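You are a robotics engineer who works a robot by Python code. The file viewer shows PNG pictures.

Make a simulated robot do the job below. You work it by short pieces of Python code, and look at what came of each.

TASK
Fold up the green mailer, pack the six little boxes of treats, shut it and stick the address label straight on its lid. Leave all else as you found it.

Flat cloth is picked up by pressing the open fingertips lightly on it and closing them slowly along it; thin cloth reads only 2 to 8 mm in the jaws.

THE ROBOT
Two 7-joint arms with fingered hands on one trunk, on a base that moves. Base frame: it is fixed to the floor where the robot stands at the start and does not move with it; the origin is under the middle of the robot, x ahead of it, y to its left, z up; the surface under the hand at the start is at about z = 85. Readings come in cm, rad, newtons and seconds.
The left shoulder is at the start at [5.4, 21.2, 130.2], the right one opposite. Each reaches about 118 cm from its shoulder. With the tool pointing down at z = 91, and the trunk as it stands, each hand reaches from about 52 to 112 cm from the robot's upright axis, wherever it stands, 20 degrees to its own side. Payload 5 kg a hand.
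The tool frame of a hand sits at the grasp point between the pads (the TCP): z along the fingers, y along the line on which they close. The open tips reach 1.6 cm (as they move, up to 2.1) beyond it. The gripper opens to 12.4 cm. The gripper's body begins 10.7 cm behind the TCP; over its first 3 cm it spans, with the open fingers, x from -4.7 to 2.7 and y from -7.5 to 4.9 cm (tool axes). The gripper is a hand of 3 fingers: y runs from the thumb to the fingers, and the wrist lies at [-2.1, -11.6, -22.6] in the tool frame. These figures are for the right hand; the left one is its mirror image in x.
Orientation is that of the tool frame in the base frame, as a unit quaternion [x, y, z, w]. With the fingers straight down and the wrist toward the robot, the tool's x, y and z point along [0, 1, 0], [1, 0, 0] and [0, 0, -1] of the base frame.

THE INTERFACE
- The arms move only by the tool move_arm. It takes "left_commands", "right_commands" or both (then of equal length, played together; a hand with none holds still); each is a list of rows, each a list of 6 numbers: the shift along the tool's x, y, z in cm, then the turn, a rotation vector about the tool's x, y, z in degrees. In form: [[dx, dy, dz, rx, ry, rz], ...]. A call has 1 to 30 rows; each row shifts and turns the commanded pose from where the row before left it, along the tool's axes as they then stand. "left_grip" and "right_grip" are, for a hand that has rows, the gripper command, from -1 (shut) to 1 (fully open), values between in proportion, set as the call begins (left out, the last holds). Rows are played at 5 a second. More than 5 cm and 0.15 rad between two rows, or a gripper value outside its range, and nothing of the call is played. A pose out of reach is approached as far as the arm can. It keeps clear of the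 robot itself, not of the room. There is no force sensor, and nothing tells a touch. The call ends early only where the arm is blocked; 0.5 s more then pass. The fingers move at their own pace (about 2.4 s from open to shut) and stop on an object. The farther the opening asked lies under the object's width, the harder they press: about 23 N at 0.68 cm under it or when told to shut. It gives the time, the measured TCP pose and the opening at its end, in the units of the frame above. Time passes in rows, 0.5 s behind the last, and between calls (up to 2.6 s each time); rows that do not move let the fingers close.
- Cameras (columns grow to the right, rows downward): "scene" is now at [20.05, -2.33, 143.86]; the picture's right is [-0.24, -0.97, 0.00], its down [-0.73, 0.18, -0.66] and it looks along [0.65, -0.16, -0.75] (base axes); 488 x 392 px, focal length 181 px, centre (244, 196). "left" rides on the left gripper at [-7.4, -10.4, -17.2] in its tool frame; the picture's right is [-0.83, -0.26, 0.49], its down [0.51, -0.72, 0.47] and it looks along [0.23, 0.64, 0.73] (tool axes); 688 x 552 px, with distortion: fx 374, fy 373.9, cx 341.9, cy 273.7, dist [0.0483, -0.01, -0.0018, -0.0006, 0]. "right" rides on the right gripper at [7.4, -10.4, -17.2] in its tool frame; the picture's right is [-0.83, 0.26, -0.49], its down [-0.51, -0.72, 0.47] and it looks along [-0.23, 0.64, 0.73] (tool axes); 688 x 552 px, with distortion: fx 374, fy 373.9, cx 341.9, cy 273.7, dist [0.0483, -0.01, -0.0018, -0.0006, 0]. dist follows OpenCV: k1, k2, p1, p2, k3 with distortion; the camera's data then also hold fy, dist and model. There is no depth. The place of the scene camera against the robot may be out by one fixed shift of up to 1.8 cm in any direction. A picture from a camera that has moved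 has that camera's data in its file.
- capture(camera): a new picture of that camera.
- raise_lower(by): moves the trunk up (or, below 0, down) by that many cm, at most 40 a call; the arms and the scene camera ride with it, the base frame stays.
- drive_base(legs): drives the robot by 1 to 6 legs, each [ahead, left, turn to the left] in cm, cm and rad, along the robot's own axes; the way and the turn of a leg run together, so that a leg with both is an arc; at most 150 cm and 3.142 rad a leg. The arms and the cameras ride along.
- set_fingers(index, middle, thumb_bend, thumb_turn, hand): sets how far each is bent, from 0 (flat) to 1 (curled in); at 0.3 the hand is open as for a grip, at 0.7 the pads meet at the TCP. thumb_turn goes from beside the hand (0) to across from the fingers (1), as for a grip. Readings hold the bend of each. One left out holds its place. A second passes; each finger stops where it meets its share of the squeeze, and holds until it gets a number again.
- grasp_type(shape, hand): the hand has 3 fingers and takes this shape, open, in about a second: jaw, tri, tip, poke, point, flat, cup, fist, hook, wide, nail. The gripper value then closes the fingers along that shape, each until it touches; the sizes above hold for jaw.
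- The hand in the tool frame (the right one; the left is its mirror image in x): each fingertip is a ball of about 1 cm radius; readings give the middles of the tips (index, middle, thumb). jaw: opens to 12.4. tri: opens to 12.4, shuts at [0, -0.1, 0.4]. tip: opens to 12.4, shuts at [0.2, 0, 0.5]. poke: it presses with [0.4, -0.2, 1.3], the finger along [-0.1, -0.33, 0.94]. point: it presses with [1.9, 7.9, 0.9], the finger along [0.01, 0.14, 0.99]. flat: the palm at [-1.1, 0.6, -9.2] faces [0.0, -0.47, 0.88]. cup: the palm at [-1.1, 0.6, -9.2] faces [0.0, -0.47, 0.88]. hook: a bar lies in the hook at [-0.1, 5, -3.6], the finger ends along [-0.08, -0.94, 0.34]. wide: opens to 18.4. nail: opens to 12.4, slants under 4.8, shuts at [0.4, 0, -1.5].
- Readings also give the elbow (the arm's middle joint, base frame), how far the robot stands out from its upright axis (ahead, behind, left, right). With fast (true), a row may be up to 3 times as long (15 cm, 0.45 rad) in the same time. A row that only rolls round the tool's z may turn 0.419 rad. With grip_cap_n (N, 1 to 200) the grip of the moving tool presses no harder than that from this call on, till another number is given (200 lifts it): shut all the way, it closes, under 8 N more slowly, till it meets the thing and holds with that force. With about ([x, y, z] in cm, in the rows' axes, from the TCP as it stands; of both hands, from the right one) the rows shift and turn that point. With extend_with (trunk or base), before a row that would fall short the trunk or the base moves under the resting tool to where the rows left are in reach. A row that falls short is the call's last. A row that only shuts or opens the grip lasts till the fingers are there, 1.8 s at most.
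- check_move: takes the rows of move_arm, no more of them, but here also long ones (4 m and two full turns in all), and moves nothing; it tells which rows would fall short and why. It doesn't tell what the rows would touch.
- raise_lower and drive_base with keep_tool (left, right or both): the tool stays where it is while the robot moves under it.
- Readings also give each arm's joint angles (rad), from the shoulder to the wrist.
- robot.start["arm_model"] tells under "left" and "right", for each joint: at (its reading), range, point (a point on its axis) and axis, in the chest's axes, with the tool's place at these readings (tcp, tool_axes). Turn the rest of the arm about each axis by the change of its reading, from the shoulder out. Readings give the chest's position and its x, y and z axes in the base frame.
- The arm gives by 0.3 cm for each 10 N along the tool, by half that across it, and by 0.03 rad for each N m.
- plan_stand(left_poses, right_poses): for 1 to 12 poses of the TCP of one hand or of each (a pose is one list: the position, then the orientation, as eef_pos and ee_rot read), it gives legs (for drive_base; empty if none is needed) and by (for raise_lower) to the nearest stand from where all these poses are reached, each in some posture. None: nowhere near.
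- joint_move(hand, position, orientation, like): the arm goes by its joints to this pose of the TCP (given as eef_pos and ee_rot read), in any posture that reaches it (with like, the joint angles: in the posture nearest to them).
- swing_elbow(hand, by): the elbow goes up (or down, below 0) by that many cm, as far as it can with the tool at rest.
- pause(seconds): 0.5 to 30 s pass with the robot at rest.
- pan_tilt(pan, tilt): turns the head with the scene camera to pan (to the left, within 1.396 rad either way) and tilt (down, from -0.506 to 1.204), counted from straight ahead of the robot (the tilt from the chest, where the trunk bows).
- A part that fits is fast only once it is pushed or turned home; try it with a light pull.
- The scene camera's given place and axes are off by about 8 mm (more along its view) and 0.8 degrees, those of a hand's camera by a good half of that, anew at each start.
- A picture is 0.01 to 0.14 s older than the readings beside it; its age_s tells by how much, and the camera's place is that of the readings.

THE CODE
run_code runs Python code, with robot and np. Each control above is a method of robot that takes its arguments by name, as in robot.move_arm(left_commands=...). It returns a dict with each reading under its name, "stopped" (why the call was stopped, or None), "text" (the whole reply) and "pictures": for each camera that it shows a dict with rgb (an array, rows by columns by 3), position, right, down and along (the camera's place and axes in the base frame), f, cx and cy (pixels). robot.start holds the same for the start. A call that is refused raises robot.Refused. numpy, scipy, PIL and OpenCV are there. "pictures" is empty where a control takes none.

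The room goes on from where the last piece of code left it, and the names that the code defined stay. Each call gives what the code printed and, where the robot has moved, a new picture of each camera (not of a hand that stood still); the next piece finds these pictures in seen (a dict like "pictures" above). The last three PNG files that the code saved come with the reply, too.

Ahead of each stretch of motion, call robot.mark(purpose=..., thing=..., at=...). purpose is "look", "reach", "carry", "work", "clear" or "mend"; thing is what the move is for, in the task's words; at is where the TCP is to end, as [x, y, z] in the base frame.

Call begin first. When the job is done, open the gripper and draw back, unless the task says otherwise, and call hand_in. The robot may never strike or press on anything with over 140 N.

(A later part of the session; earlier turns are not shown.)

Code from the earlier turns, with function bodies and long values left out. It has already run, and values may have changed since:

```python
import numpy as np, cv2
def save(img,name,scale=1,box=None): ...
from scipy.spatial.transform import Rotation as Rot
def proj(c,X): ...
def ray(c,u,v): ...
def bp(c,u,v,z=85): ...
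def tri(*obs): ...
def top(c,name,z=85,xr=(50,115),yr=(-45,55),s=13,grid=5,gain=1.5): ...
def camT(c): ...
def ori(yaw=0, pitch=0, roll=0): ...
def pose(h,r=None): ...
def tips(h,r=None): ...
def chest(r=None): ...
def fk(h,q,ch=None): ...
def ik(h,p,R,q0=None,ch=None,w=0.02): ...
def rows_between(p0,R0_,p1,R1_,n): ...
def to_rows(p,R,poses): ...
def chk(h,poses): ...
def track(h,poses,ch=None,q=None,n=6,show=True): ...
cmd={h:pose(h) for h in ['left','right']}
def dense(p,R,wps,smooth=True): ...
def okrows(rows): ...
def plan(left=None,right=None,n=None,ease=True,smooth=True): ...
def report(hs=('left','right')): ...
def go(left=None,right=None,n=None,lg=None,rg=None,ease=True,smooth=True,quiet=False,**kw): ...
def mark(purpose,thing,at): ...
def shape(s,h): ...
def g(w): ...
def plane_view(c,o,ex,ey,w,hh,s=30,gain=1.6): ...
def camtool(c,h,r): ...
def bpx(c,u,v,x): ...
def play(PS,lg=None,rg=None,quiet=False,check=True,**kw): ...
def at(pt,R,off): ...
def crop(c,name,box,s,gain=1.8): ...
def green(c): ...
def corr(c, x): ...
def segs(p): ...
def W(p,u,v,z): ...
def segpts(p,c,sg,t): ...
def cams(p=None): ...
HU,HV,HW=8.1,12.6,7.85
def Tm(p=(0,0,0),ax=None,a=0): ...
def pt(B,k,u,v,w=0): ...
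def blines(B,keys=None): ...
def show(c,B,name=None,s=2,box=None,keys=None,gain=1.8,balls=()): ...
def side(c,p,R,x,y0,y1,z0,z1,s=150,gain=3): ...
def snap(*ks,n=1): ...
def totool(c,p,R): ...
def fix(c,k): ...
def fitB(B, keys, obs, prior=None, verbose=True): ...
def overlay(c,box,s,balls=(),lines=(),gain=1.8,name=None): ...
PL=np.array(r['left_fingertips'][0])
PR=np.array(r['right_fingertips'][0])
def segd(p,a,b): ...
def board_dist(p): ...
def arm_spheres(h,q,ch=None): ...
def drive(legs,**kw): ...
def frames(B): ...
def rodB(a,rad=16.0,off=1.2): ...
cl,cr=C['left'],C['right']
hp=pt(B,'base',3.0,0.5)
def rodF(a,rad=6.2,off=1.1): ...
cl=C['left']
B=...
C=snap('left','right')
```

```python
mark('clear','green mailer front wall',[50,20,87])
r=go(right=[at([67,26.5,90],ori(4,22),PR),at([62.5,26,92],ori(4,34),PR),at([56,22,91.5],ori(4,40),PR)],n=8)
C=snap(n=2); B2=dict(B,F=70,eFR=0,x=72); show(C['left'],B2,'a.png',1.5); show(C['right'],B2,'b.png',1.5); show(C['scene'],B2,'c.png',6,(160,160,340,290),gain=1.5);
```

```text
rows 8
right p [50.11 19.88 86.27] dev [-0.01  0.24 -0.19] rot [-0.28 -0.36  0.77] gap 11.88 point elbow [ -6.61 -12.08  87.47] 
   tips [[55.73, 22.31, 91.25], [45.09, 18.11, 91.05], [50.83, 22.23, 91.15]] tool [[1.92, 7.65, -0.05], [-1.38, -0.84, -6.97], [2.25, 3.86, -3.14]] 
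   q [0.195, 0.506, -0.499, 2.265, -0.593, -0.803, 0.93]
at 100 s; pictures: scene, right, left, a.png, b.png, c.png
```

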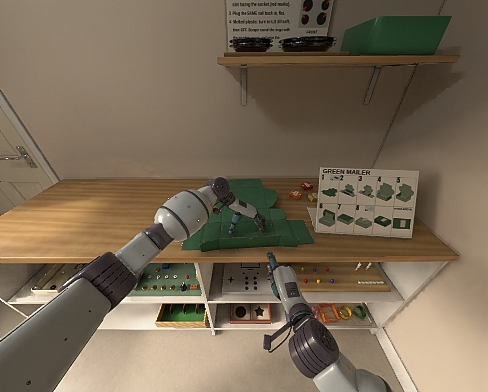

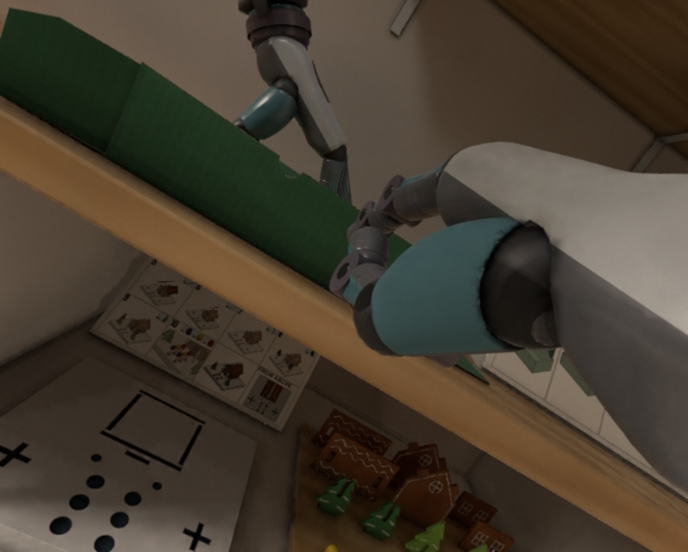

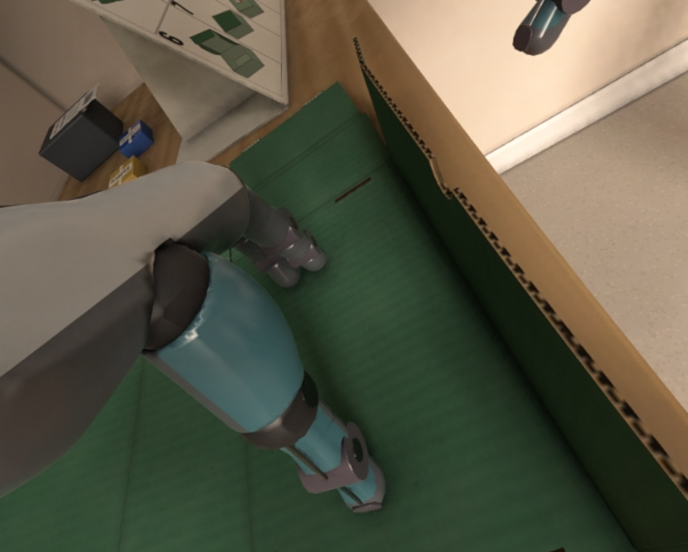

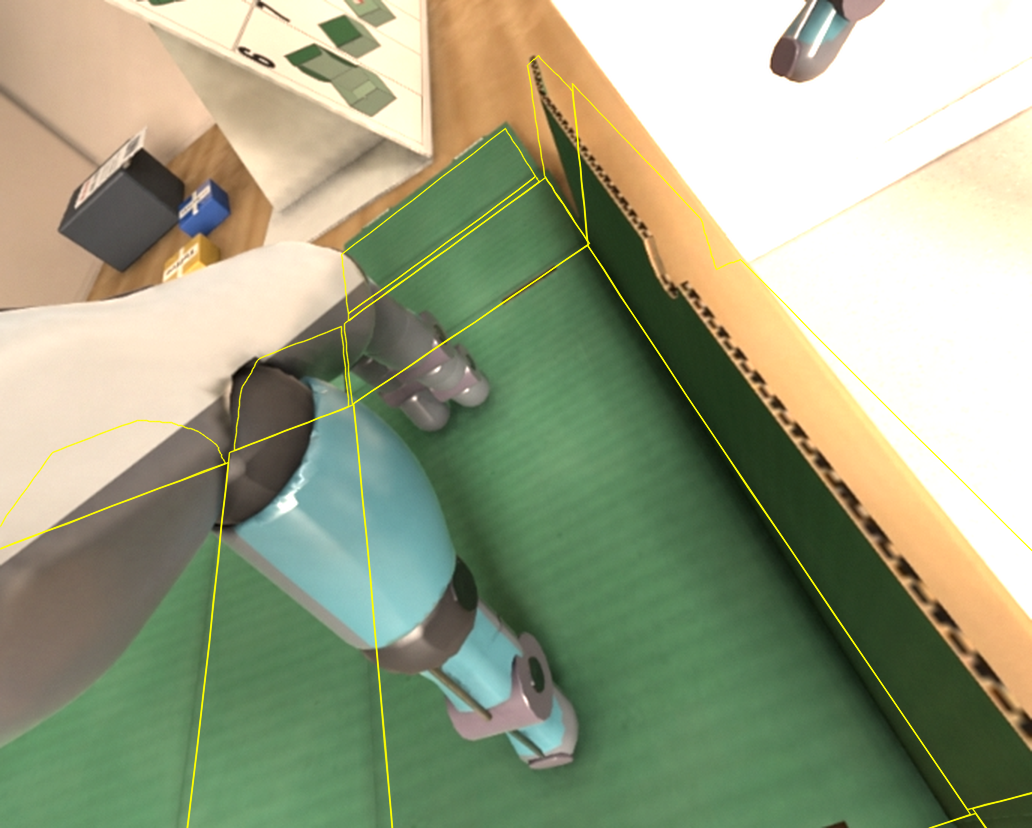

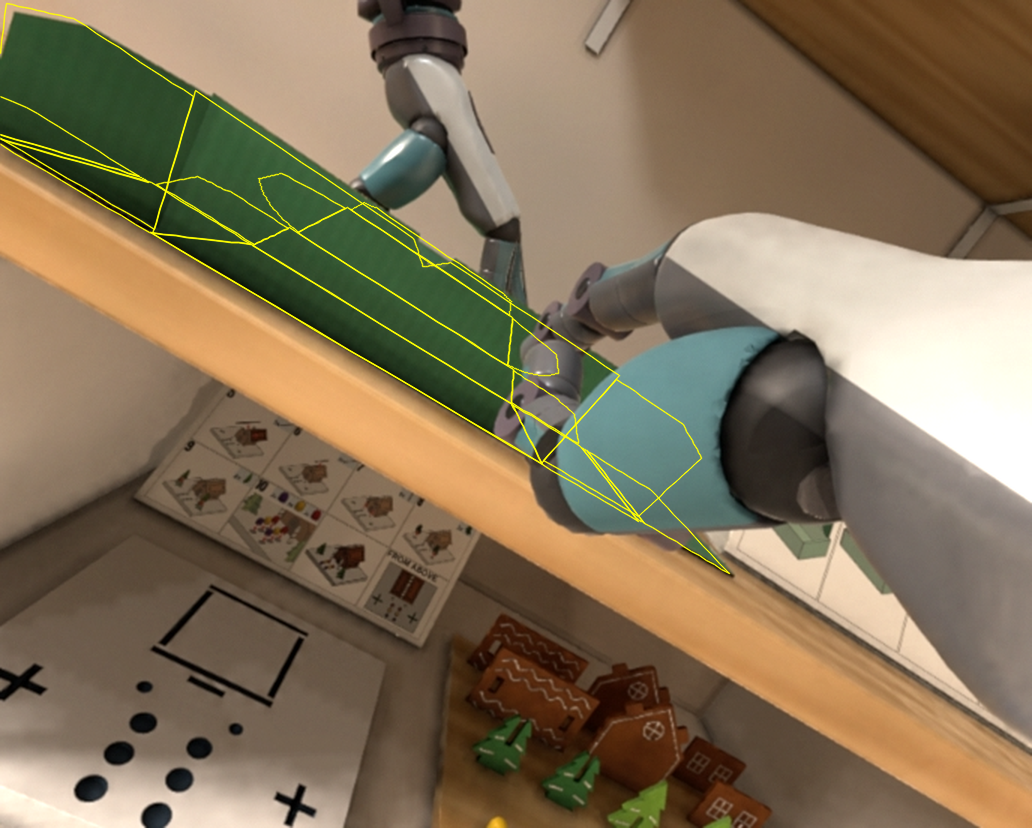

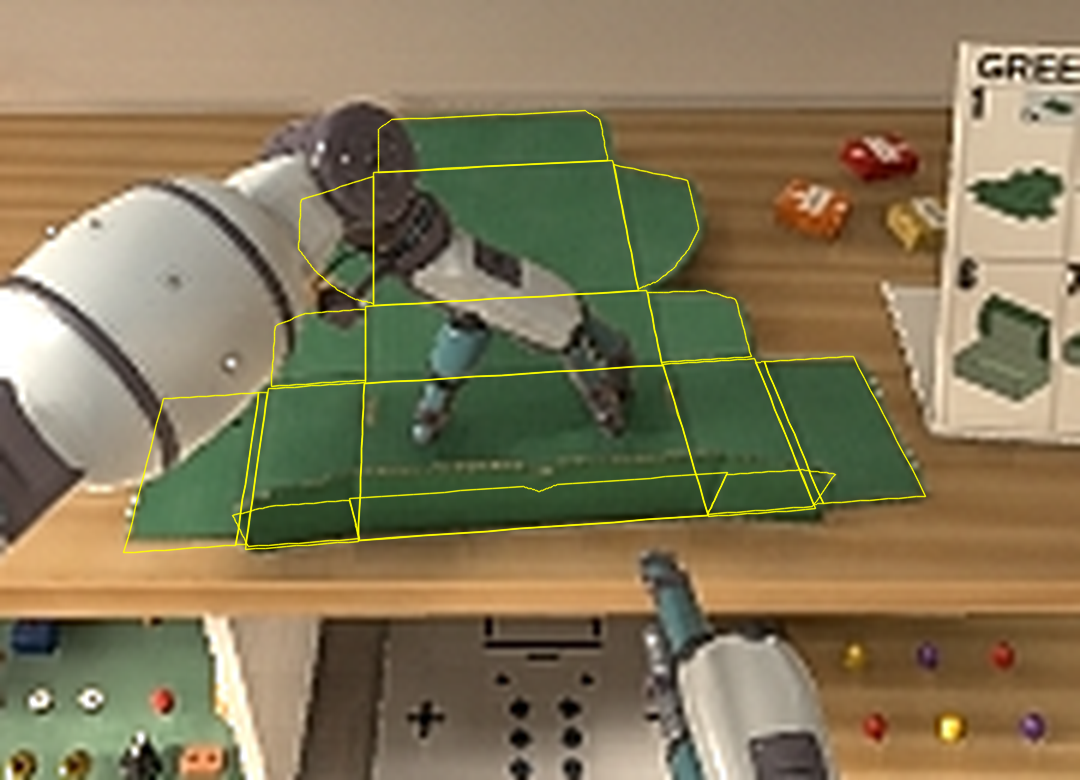

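```python
cl,cr=C['left'],C['right']
B=fitB(dict(B,F=80,eFL=-10,eFR=-10,x=72.3),['x','y','t','F','eFL','eFR'],[(cl,'F',-7.84,-1.1,431,158),(cl,'F',-7.84,1.1,455,190),(cl,'base',-4.3,-12.1,353,190),(cl,'s2R',-7.75,-7.75,337,82),(cl,'s2R',7.75,-7.75,229,166),(cl,'eFR',-6.3,-7.75,355,38),(cr,'F',-7.84,12.5,142,63),(cr,'eFL',-6.3,7.75,10,9),(cr,'F',-7.84,1.1,279,157),(cr,'F',0,12.5,104,157),(cr,'s2R',-7.75,-7.75,489,384)])
show(C['scene'],B,'c.png',6,(160,160,340,290),gain=1.5); show(cl,B,'a.png',1.5)
```

```text
{'x': 72.18, 'y': 29.66, 't': 3.84, 'F': 80.22, 'eFL': -9.77, 'eFR': -9.77} res [ 1.1  0.8 -0.9 -2.3 -0.3  2.2  1.8  0.5  0.2 -0.4  0.4  0.9  1.1  0.3  0.5 -4.1  0.5 -1.1  0.9 -0.4 -0.9  0. ]
at 100 s; pictures: c.png, a.png
```

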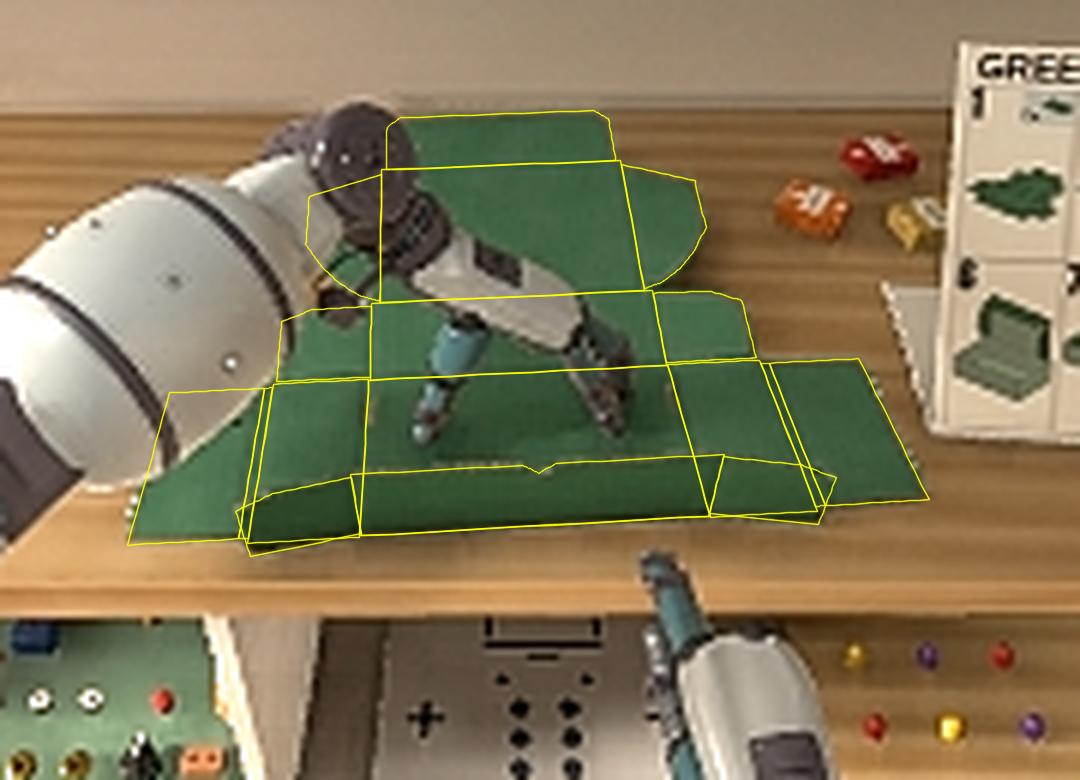

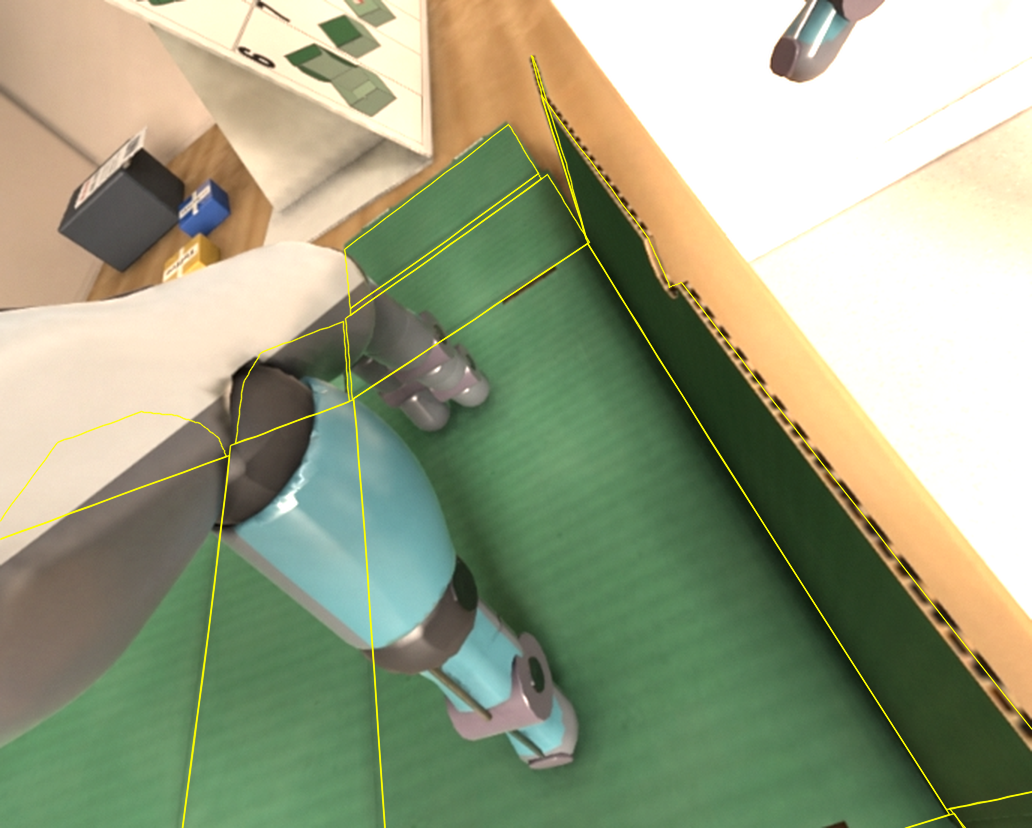

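```python
def onp(B,k,u,v,off=1.05,**ang): return pt(dict(B,**ang),k,u,v,-off)
wr=[at(onp(B,'eFR',-4.8,-6.0,2.6,eFR=-10),ori(10,35),PR)]
for e,y,p,F_ in [(-5,12,34,81),(25,25,30,84),(55,42,26,84),(85,58,22,81),(110,70,20,78),(135,78,20,76)]:
    wr.append(at(onp(B,'eFR',-4.6,-5.7,eFR=e,F=F_),ori(y,p),PR))
q=track('right',wr); print([round(board_dist(c)-rad,1) for c,rad in arm_spheres('right',q)])
print([ (w[0]+w[1]@PR).round(1).tolist() for w in wr])
mark('work','green mailer front right ear',wr[-1][0])
r=go(right=wr,n=18)
C=snap(); B2=dict(B,eFR=132,F=76); show(C['left'],B2,'a.png',1.5,balls=tips('right')[:1]);
```

```text
right [54.94  7.88 84.82] err 0.00 q [ 0.26  0.83 -0.4   2.16 -0.23 -0.63  0.98] elbow [ -2.35 -24.53  96.66] wrist [33.23  1.88 96.65]
right [57.1   7.67 85.12] err 0.00 q [ 0.35  0.86 -0.45  2.12 -0.14 -0.61  0.96] elbow [  0.38 -25.63  97.95] wrist [35.82  0.96 97.33]
right [60.92  6.48 86.01] err 0.00 q [ 0.66  1.06 -0.72  1.99  0.25 -0.39  0.8 ] elbow [  7.67 -30.88 106.84] wrist [42.52 -4.46 99.74]
right [64.81  6.59 86.76] err 0.01 q [ 1.65  1.14 -1.82  1.78  0.87  0.    0.45] elbow [ 19.87 -32.01 122.8 ] wrist [ 51.15  -8.56 101.95]
right [67.61  8.22 87.68] err 0.00 q [ 2.15  0.85 -2.51  1.59  0.66  0.4   0.84] elbow [ 30.76 -24.49 134.52] wrist [ 59.25  -9.18 104.25]
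right [68.79 10.31 88.21] err 0.00 q [ 2.16  0.73 -2.55  1.45  0.45  0.59  1.01] elbow [ 34.37 -20.4  135.48] wrist [ 64.44  -7.89 105.44]
right [68.59 12.53 88.14] err 0.00 q [ 2.14  0.67 -2.55  1.38  0.39  0.71  1.02] elbow [ 36.25 -17.97 135.17] wrist [ 66.81  -6.1  105.37]
[np.float64(10.0), np.float64(8.9), np.float64(18.4), np.float64(9.6), np.float64(12.0), np.float64(47.7), np.float64(40.0), np.float64(28.8), np.float64(19.0), np.float64(14.6)]
[[60.9, 10.9, 89.3], [63.1, 10.9, 89.5], [66.3, 11.1, 89.9], [68.8, 12.8, 90.2], [69.8, 15.4, 90.6], [69.5, 17.9, 90.9], [68.2, 20.2, 90.8]]
rows 18
right p [68.47 12.87 88.24] dev [-0.11  0.34  0.1 ] rot [-0.12 -0.41  0.61] gap 0.01 point elbow [ 26.87 -23.68 112.65] 
   tips [[68.05, 20.41, 90.94], [69.16, 9.5, 94.51], [66.74, 15.82, 92.49]] tool [[1.89, 7.8, -0.05], [-1.38, -0.84, -6.97], [2.25, 3.86, -3.14]] 
   q [1.349, 0.848, -1.182, 1.388, 2.152, -0.916, -1.276]
at 105 s; pictures: scene, right, left, a.png
```

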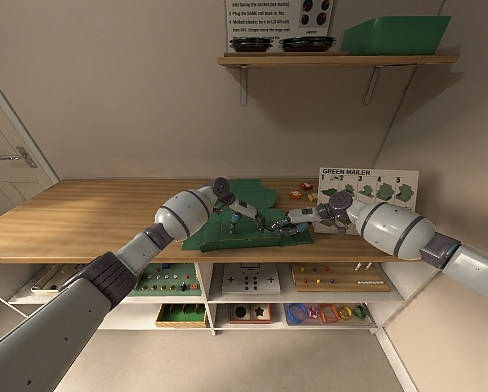

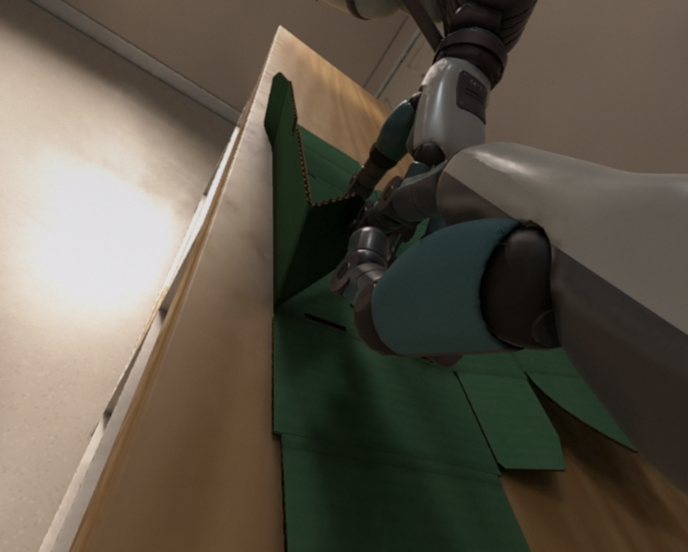

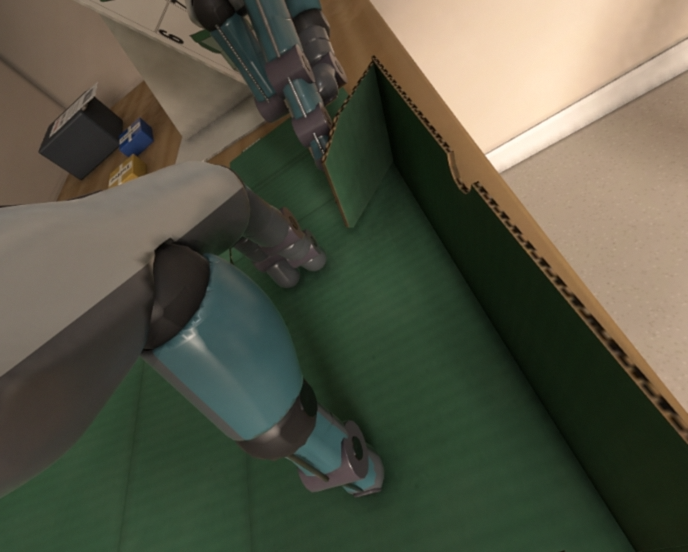

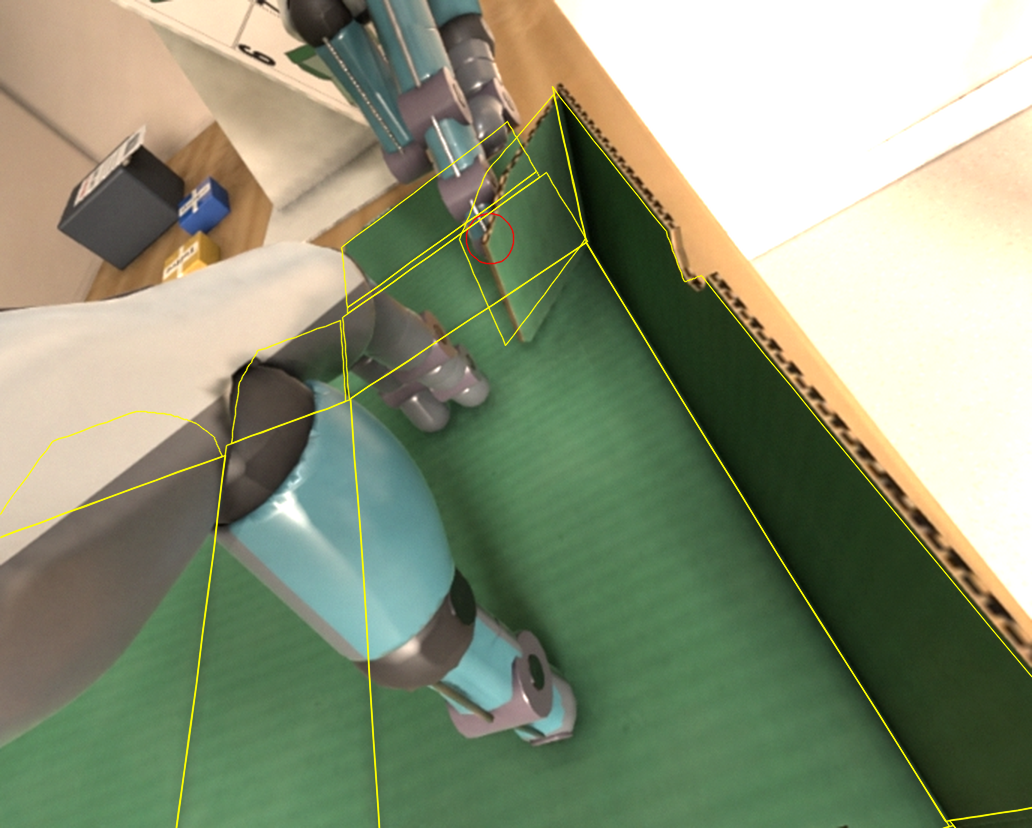

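```python
mark('reach','green mailer back wall',[84,55,96])
r=go(left=[([73.2,31,92],ori(-85,0)),([73,44,98],ori(-72,10)),([73,56,95],ori(-60,25))],right=[at([70.8,13.5,91.5],ori(78,20),PR),at([69,12,99],ori(80,12),PR),([58,18,100],ori(88,0))],n=12,quiet=True)
shape('point','left'); shape('jaw','right')
r=drive([[12,-0.1,0]])
C=snap(n=2); B2=dict(B,eFR=70); show(C['left'],B2,'a.png',1.5); show(C['right'],B2,'b.png',1.5); show(C['scene'],B2,'c.png',5,(140,170,360,330),gain=1.5);
```

```text
robot [ 4.   30.68  0.  ] 0.18208302802297682 stopped None
left p [84.74 56.45 94.97] dev [-0.71  0.89 -0.03] rot [-0.38 -0.57  0.56] gap 0.01 point elbow [ 33.55  83.37 103.06] 
   tips [[86.6, 49.56, 98.29], [84.09, 60.44, 100.94], [83.71, 53.69, 99.5]] tool [[-1.85, 7.66, -0.02], [1.48, -0.82, -7.01], [-2.25, 3.65, -3.29]] 
   q [1.016, 0.738, -0.485, 1.445, 1.705, -1.026, -0.942]
right p [ 69.74  18.67 100.03] dev [-0.52  1.03  0.03] rot [-0.15 -0.6   0.89] gap 12.34 jaw elbow [ 40.99 -25.21 121.8 ] 
   tips [[69.04, 25.75, 99.63], [71.45, 25.91, 99.61], [69.6, 11.59, 99.85]] tool [[0.88, 7.06, 0.37], [-1.53, 7.28, 0.42], [-0.03, -7.08, 0.2]] 
   q [1.642, 0.899, -1.346, 1.808, 1.806, -1.1, -0.745]
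at 113 s; pictures: scene, right, left, a.png, b.png, c.png
```

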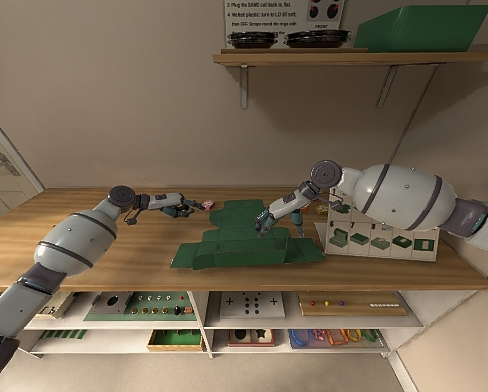

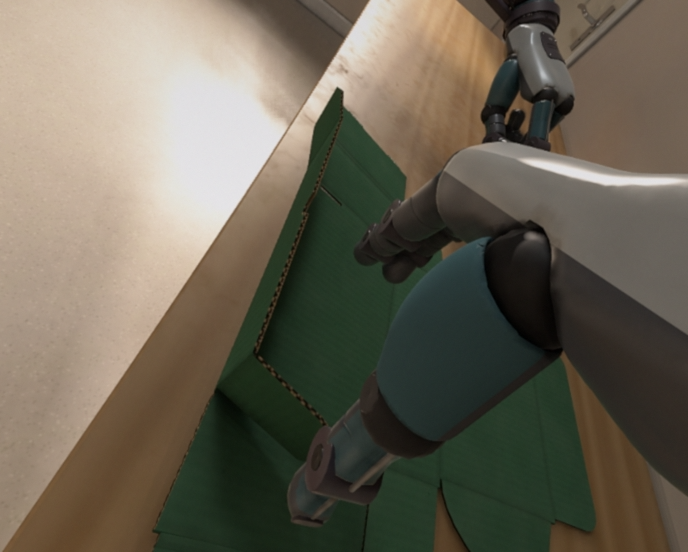

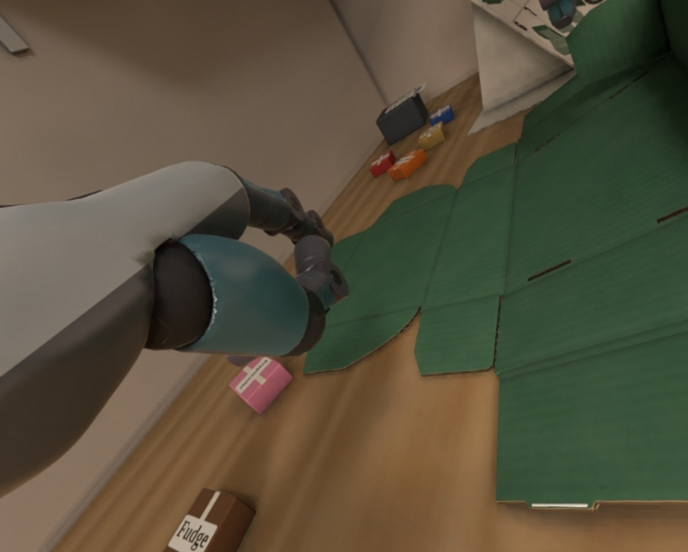

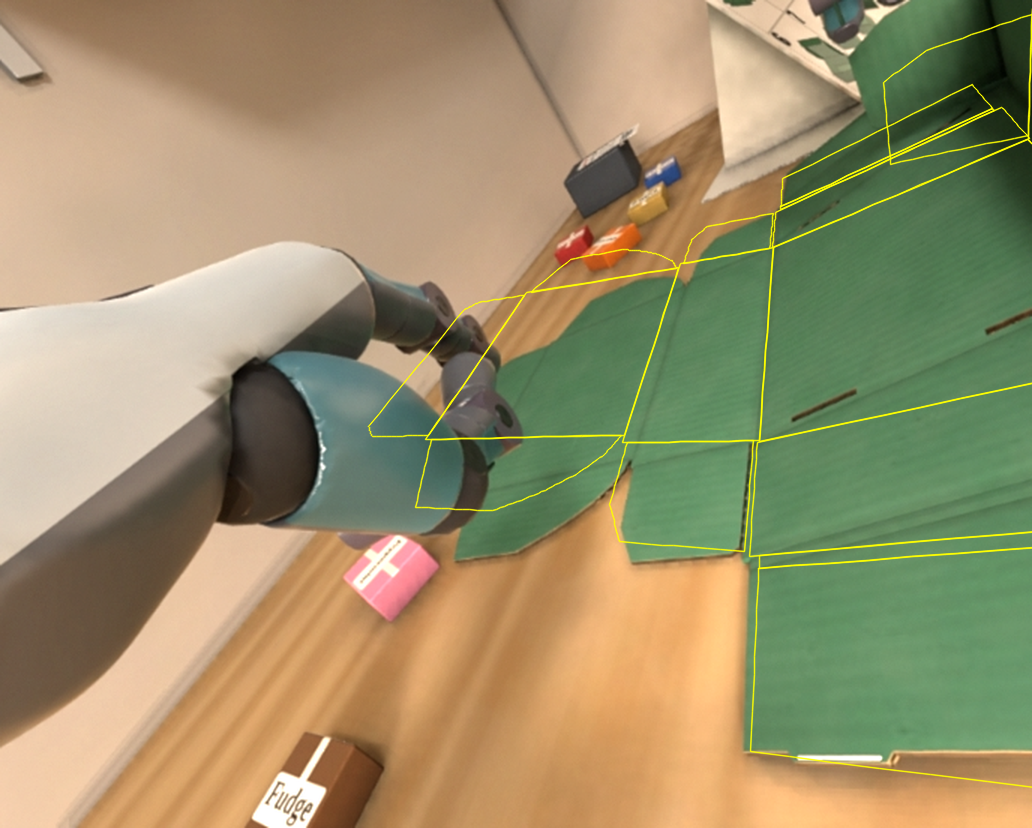

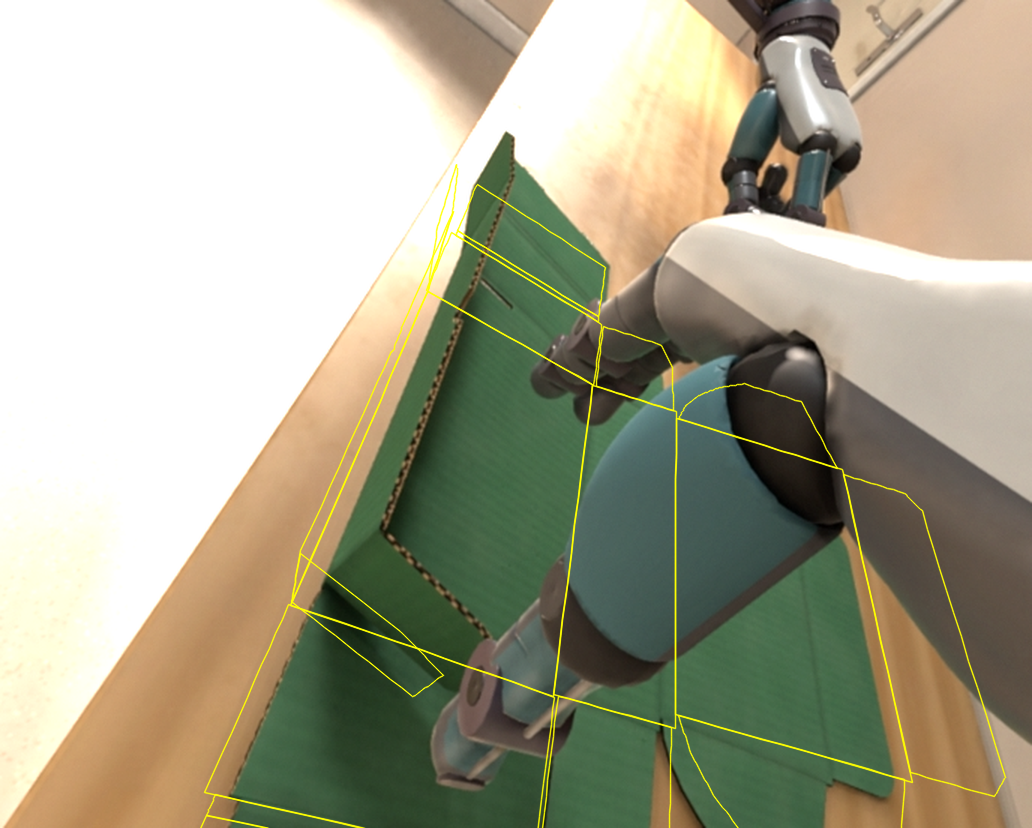

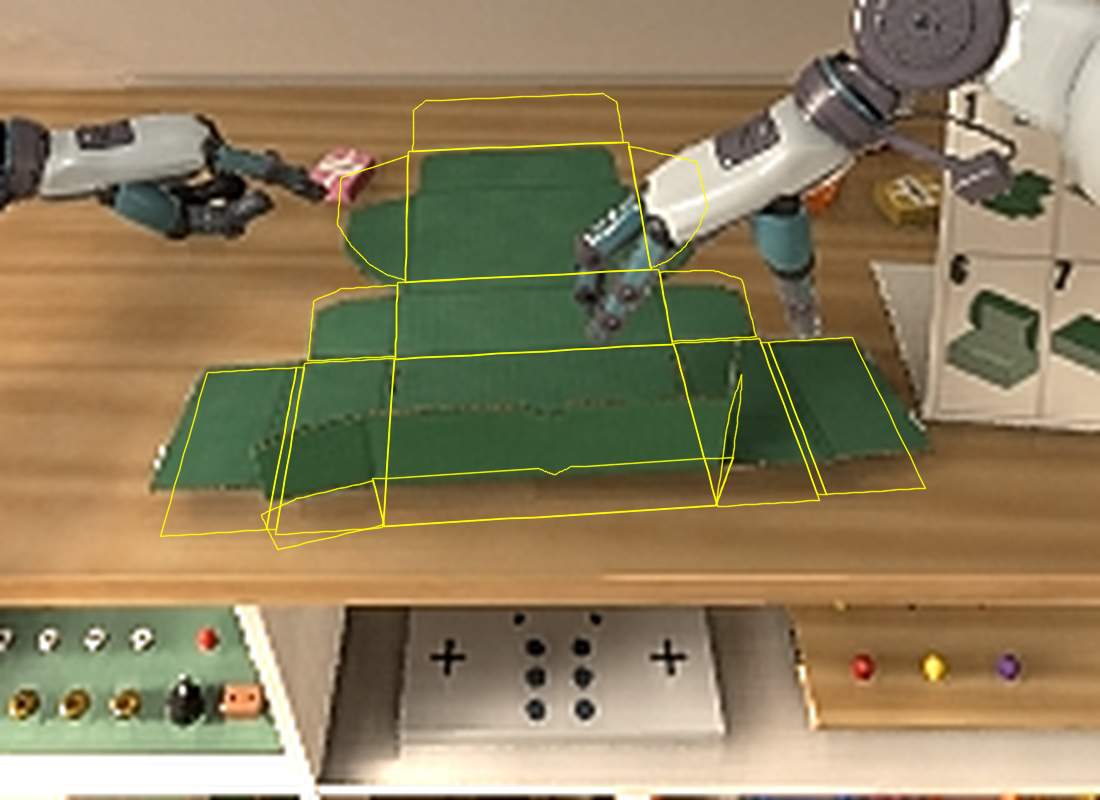

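```python
def sync(*hs):
    for h in hs or ('left','right'): cmd[h]=pose(h)
sync()
cl,cr=C['left'],C['right']
B=fitB(dict(B,pitch=17,K=17,eFR=68),['x','y','t','pitch','K','F','eFR'],[(cl,'base',4.3,12.1,549,270),(cl,'s2L',7.75,7.75,497,501),(cl,'fL',12.8,6.84,304,374),(cl,'eKL',6.3,7.75,421,375),(cl,'base',8.1,-12.6,516,163),(cl,'K',7.85,12.3,421,307),(cr,'F',-7.84,-12.5,256,353),(cr,'F',0,-12.5,217,389),(cr,'eFL',-6.3,7.75,338,88),(cr,'s2L',7.75,7.75,405,177),(cr,'K',7.85,-12.3,441,480),(cr,'eFR',-7.45,-5.2,317,414)])
Bf=dict(B,pitch=0,K=16); hp=pt(Bf,'base',-3.2,-1.5); print(hp)
yw=90+B['t']
def lean(R,deg): return Rot.from_rotvec(np.radians(deg)*np.array([-np.sin(np.radians(B['t'])),np.cos(np.radians(B['t'])),0])).as_matrix()@R  # deg<0: top leans toward the robot
Rh=lean(ori(yw,0),-13)
wr=[([hp[0]+1,hp[1],96],ori(yw,0)),([hp[0]+0.6,hp[1],90.5],ori(yw,0)),([hp[0]-0.1,hp[1],85.7],Rh)]
track('right',wr)
mark('work','green mailer',wr[-1][0])
r=go(right=wr,rg=g(10),n=10)
C=snap(n=2); show(C['left'],Bf,'a.png',1.5); show(C['scene'],Bf,'c.png',5,(140,170,360,330),gain=1.5);
```

```text
{'x': 72.16, 'y': 29.81, 't': 3.57, 'pitch': 15.22, 'K': 15.98, 'F': 75.92, 'eFR': 71.88} res [ 0.2  1.3 -0.5  0.8 -1.  -0.9 -2.   0.5 -0.1  1.5  0.9  2.7 -1.2  0.8 -1.8 -0.9 -1.3 -3.3 -0.7  0.5 -4.3  3.7  5.2  1.2]
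[69.06 28.11 85.2 ]
right [70.06 28.11 96.  ] err 0.00 q [ 1.62  0.72 -1.39  1.74  1.75 -1.07 -0.73] elbow [ 46.28 -18.72 119.06] wrist [ 72.91  16.7  118.55]
right [69.66 28.11 90.5 ] err 0.00 q [ 1.56  0.71 -1.42  1.71  1.71 -1.01 -0.77] elbow [ 45.71 -18.41 116.63] wrist [ 72.51  16.7  113.05]
right [68.96 28.11 85.7 ] err 0.00 q [ 1.48  0.77 -1.46  1.83  1.44 -0.81 -0.74] elbow [ 43.06 -20.55 114.58] wrist [ 66.69  16.38 108.15]
rows 10
right p [69.07 28.23 86.77] dev [0.11 0.12 1.07] rot [ 1.07 -0.22  0.05] gap 9.99 jaw elbow [ 42.85 -20.62 114.82] 
   tips [[68.13, 33.99, 86.26], [70.2, 34.3, 86.77], [69.7, 22.15, 86.3]] tool [[0.7, 5.79, 0.47], [-1.45, 5.98, 0.46], [-0.16, -6.12, 0.4]] 
   q [1.487, 0.773, -1.452, 1.838, 1.454, -0.801, -0.742]
at 115 s; pictures: scene, right, a.png, c.png
```

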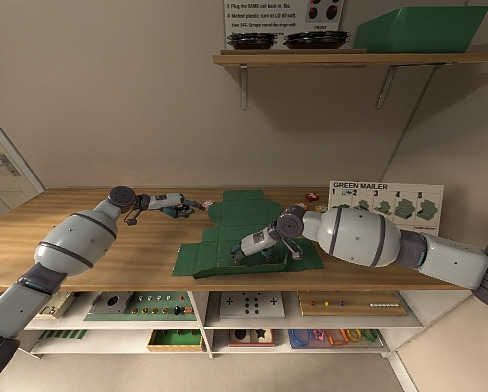

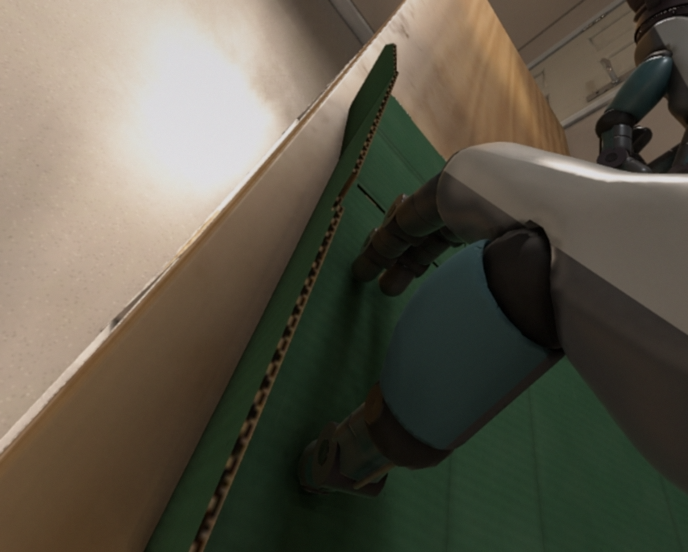

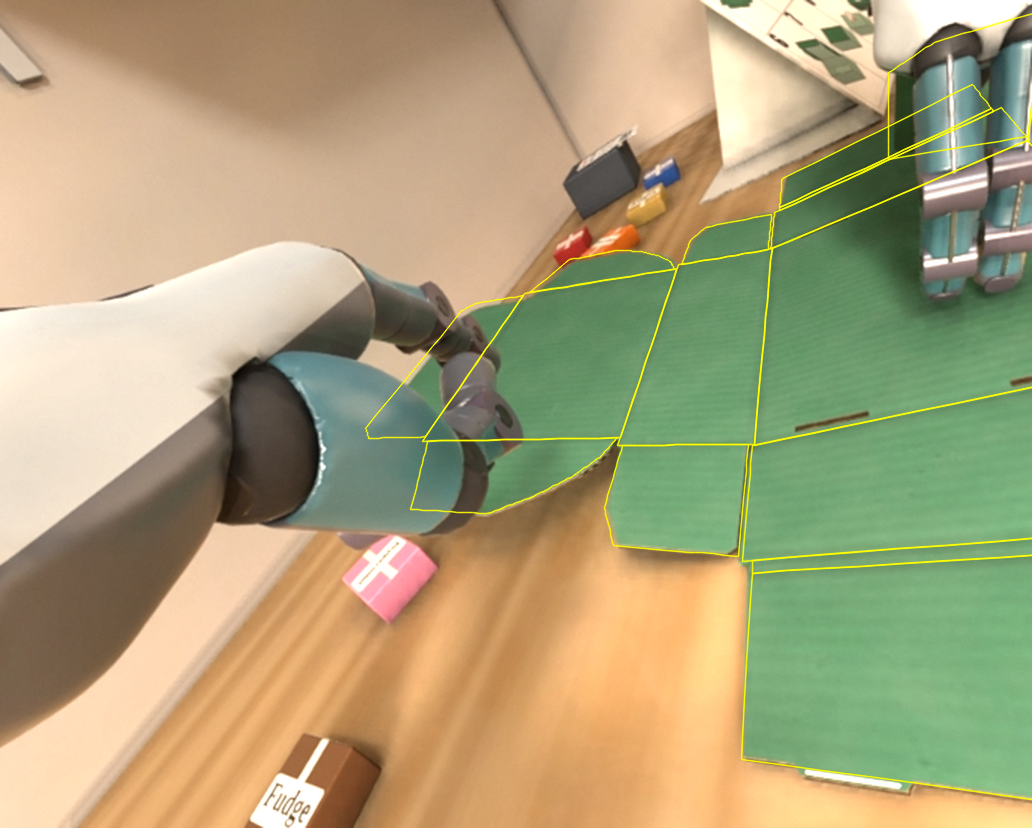

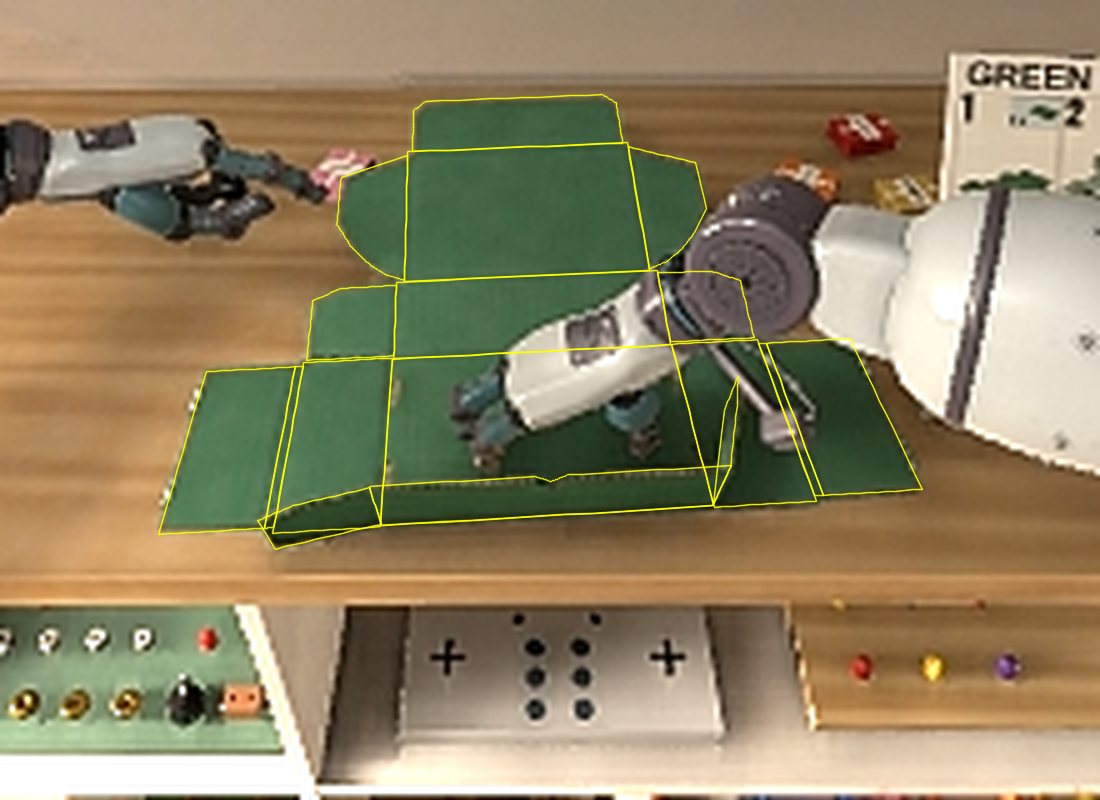

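```python
B=Bf
def kp(a,r_,v,off=1.1): return pt(dict(B,K=a),'K',r_,v,-off)
e0=pt(B,'base',HU+18.0,20.8); e1=pt(B,'base',HU+18.2,15.5)
wl=[at([e0[0]-0.5,e0[1]+0.5,93],ori(-52,33),PL),at([e0[0],e0[1],87.0],ori(-50,35),PL),at([e1[0],e1[1],86.6],ori(-50,35),PL)]
wl2=[at(kp(a,r_,v,o),ori(y,p),PL) for a,r_,v,o,y,p in [(28,17.8,13,1.3,-58,37),(50,14.5,9.5,1.1,-74,38),(75,10,9.3,1.1,-87,38),(100,6.8,9.3,1.1,-92,36)]]
track('left',wl+wl2)
mark('reach','green mailer back wall',wl[-1][0])
r=go(left=wl,n=9)
mark('work','green mailer back wall',wl2[-1][0])
r=go(left=wl2,n=16); report(['right'])
C=snap(); B2=dict(B,K=97); show(C['left'],B2,'a.png',1.5); show(C['scene'],B2,'c.png',5,(140,130,360,330),gain=1.5,balls=tips('left')[:1]);
```

```text
left [93.87 58.95 88.81] err 0.00 q [ 1.07  0.56 -0.42  1.07  1.77 -0.95 -1.22] elbow [ 37.71  76.73 101.18] wrist [ 82.01  77.59 101.41]
left [94.25 58.24 82.58] err 0.00 q [ 1.03  0.5  -0.38  0.96  1.81 -0.91 -1.36] elbow [37.48 74.01 98.86] wrist [81.47 76.79 94.41]
left [94.78 52.97 82.18] err 0.00 q [ 1.02  0.46 -0.42  1.01  1.77 -0.85 -1.31] elbow [37.88 72.1  97.96] wrist [82.   71.51 94.01]
left [94.02 50.53 87.77] err 0.00 q [ 1.08  0.46 -0.42  1.03  1.81 -0.98 -1.32] elbow [39.45 72.36 99.64] wrist [83.73 71.01 98.81]
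left [89.89 46.81 90.86] err 0.00 q [ 1.13  0.45 -0.45  1.01  1.89 -1.23 -1.39] elbow [ 41.34  71.66 101.17] wrist [ 85.6   69.51 101.5 ]
left [84.84 46.02 89.83] err 0.00 q [ 1.14  0.45 -0.49  0.99  1.94 -1.43 -1.48] elbow [ 41.53  71.55 101.3 ] wrist [ 85.76  69.1  100.47]
left [81.63 45.79 87.56] err 0.00 q [ 1.11  0.46 -0.51  1.03  1.94 -1.48 -1.51] elbow [ 40.43  72.09 100.46] wrist [84.55 68.32 99.  ]
rows 9
left p [94.64 53.06 82.62] dev [-0.15  0.09  0.44] rot [-0.31  0.07  0.14] gap 0.01 point elbow [37.66 72.37 97.87] 
   tips [[97.27, 47.1, 87.06], [92.75, 57.63, 87.87], [93.72, 50.77, 87.77]] tool [[-1.85, 7.66, -0.02], [1.48, -0.82, -7.01], [-2.2, 3.91, -3.53]] 
   q [1.016, 0.457, -0.403, 1.021, 1.759, -0.853, -1.297]
rows 16
left p [81.44 45.8  87.73] dev [-0.19  0.01  0.17] rot [-0.31  0.18  0.16] gap 0.01 point elbow [ 40.55  72.42 100.45] 
   tips [[79.35, 39.47, 92.41], [83.09, 50.56, 92.89], [79.1, 44.77, 92.62]] tool [[-1.9, 7.92, 0.02], [1.48, -0.82, -7.01], [-2.32, 3.78, -3.28]] 
   q [1.103, 0.463, -0.506, 1.038, 1.939, -1.482, -1.503]
right p [69.   28.25 86.71] dev [0.04 0.13 1.01] rot [ 1.03 -0.12  0.27] gap 10.04 jaw elbow [ 43.09 -20.85 114.76] 
   tips [[68.0, 34.23, 86.2], [70.22, 34.22, 86.64], [69.69, 22.18, 86.33]] tool [[0.72, 6.03, 0.47], [-1.54, 5.88, 0.54], [-0.21, -6.1, 0.33]] 
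   q [1.489, 0.773, -1.452, 1.838, 1.456, -0.805, -0.744]
at 121 s; pictures: scene, left, a.png, c.png
```

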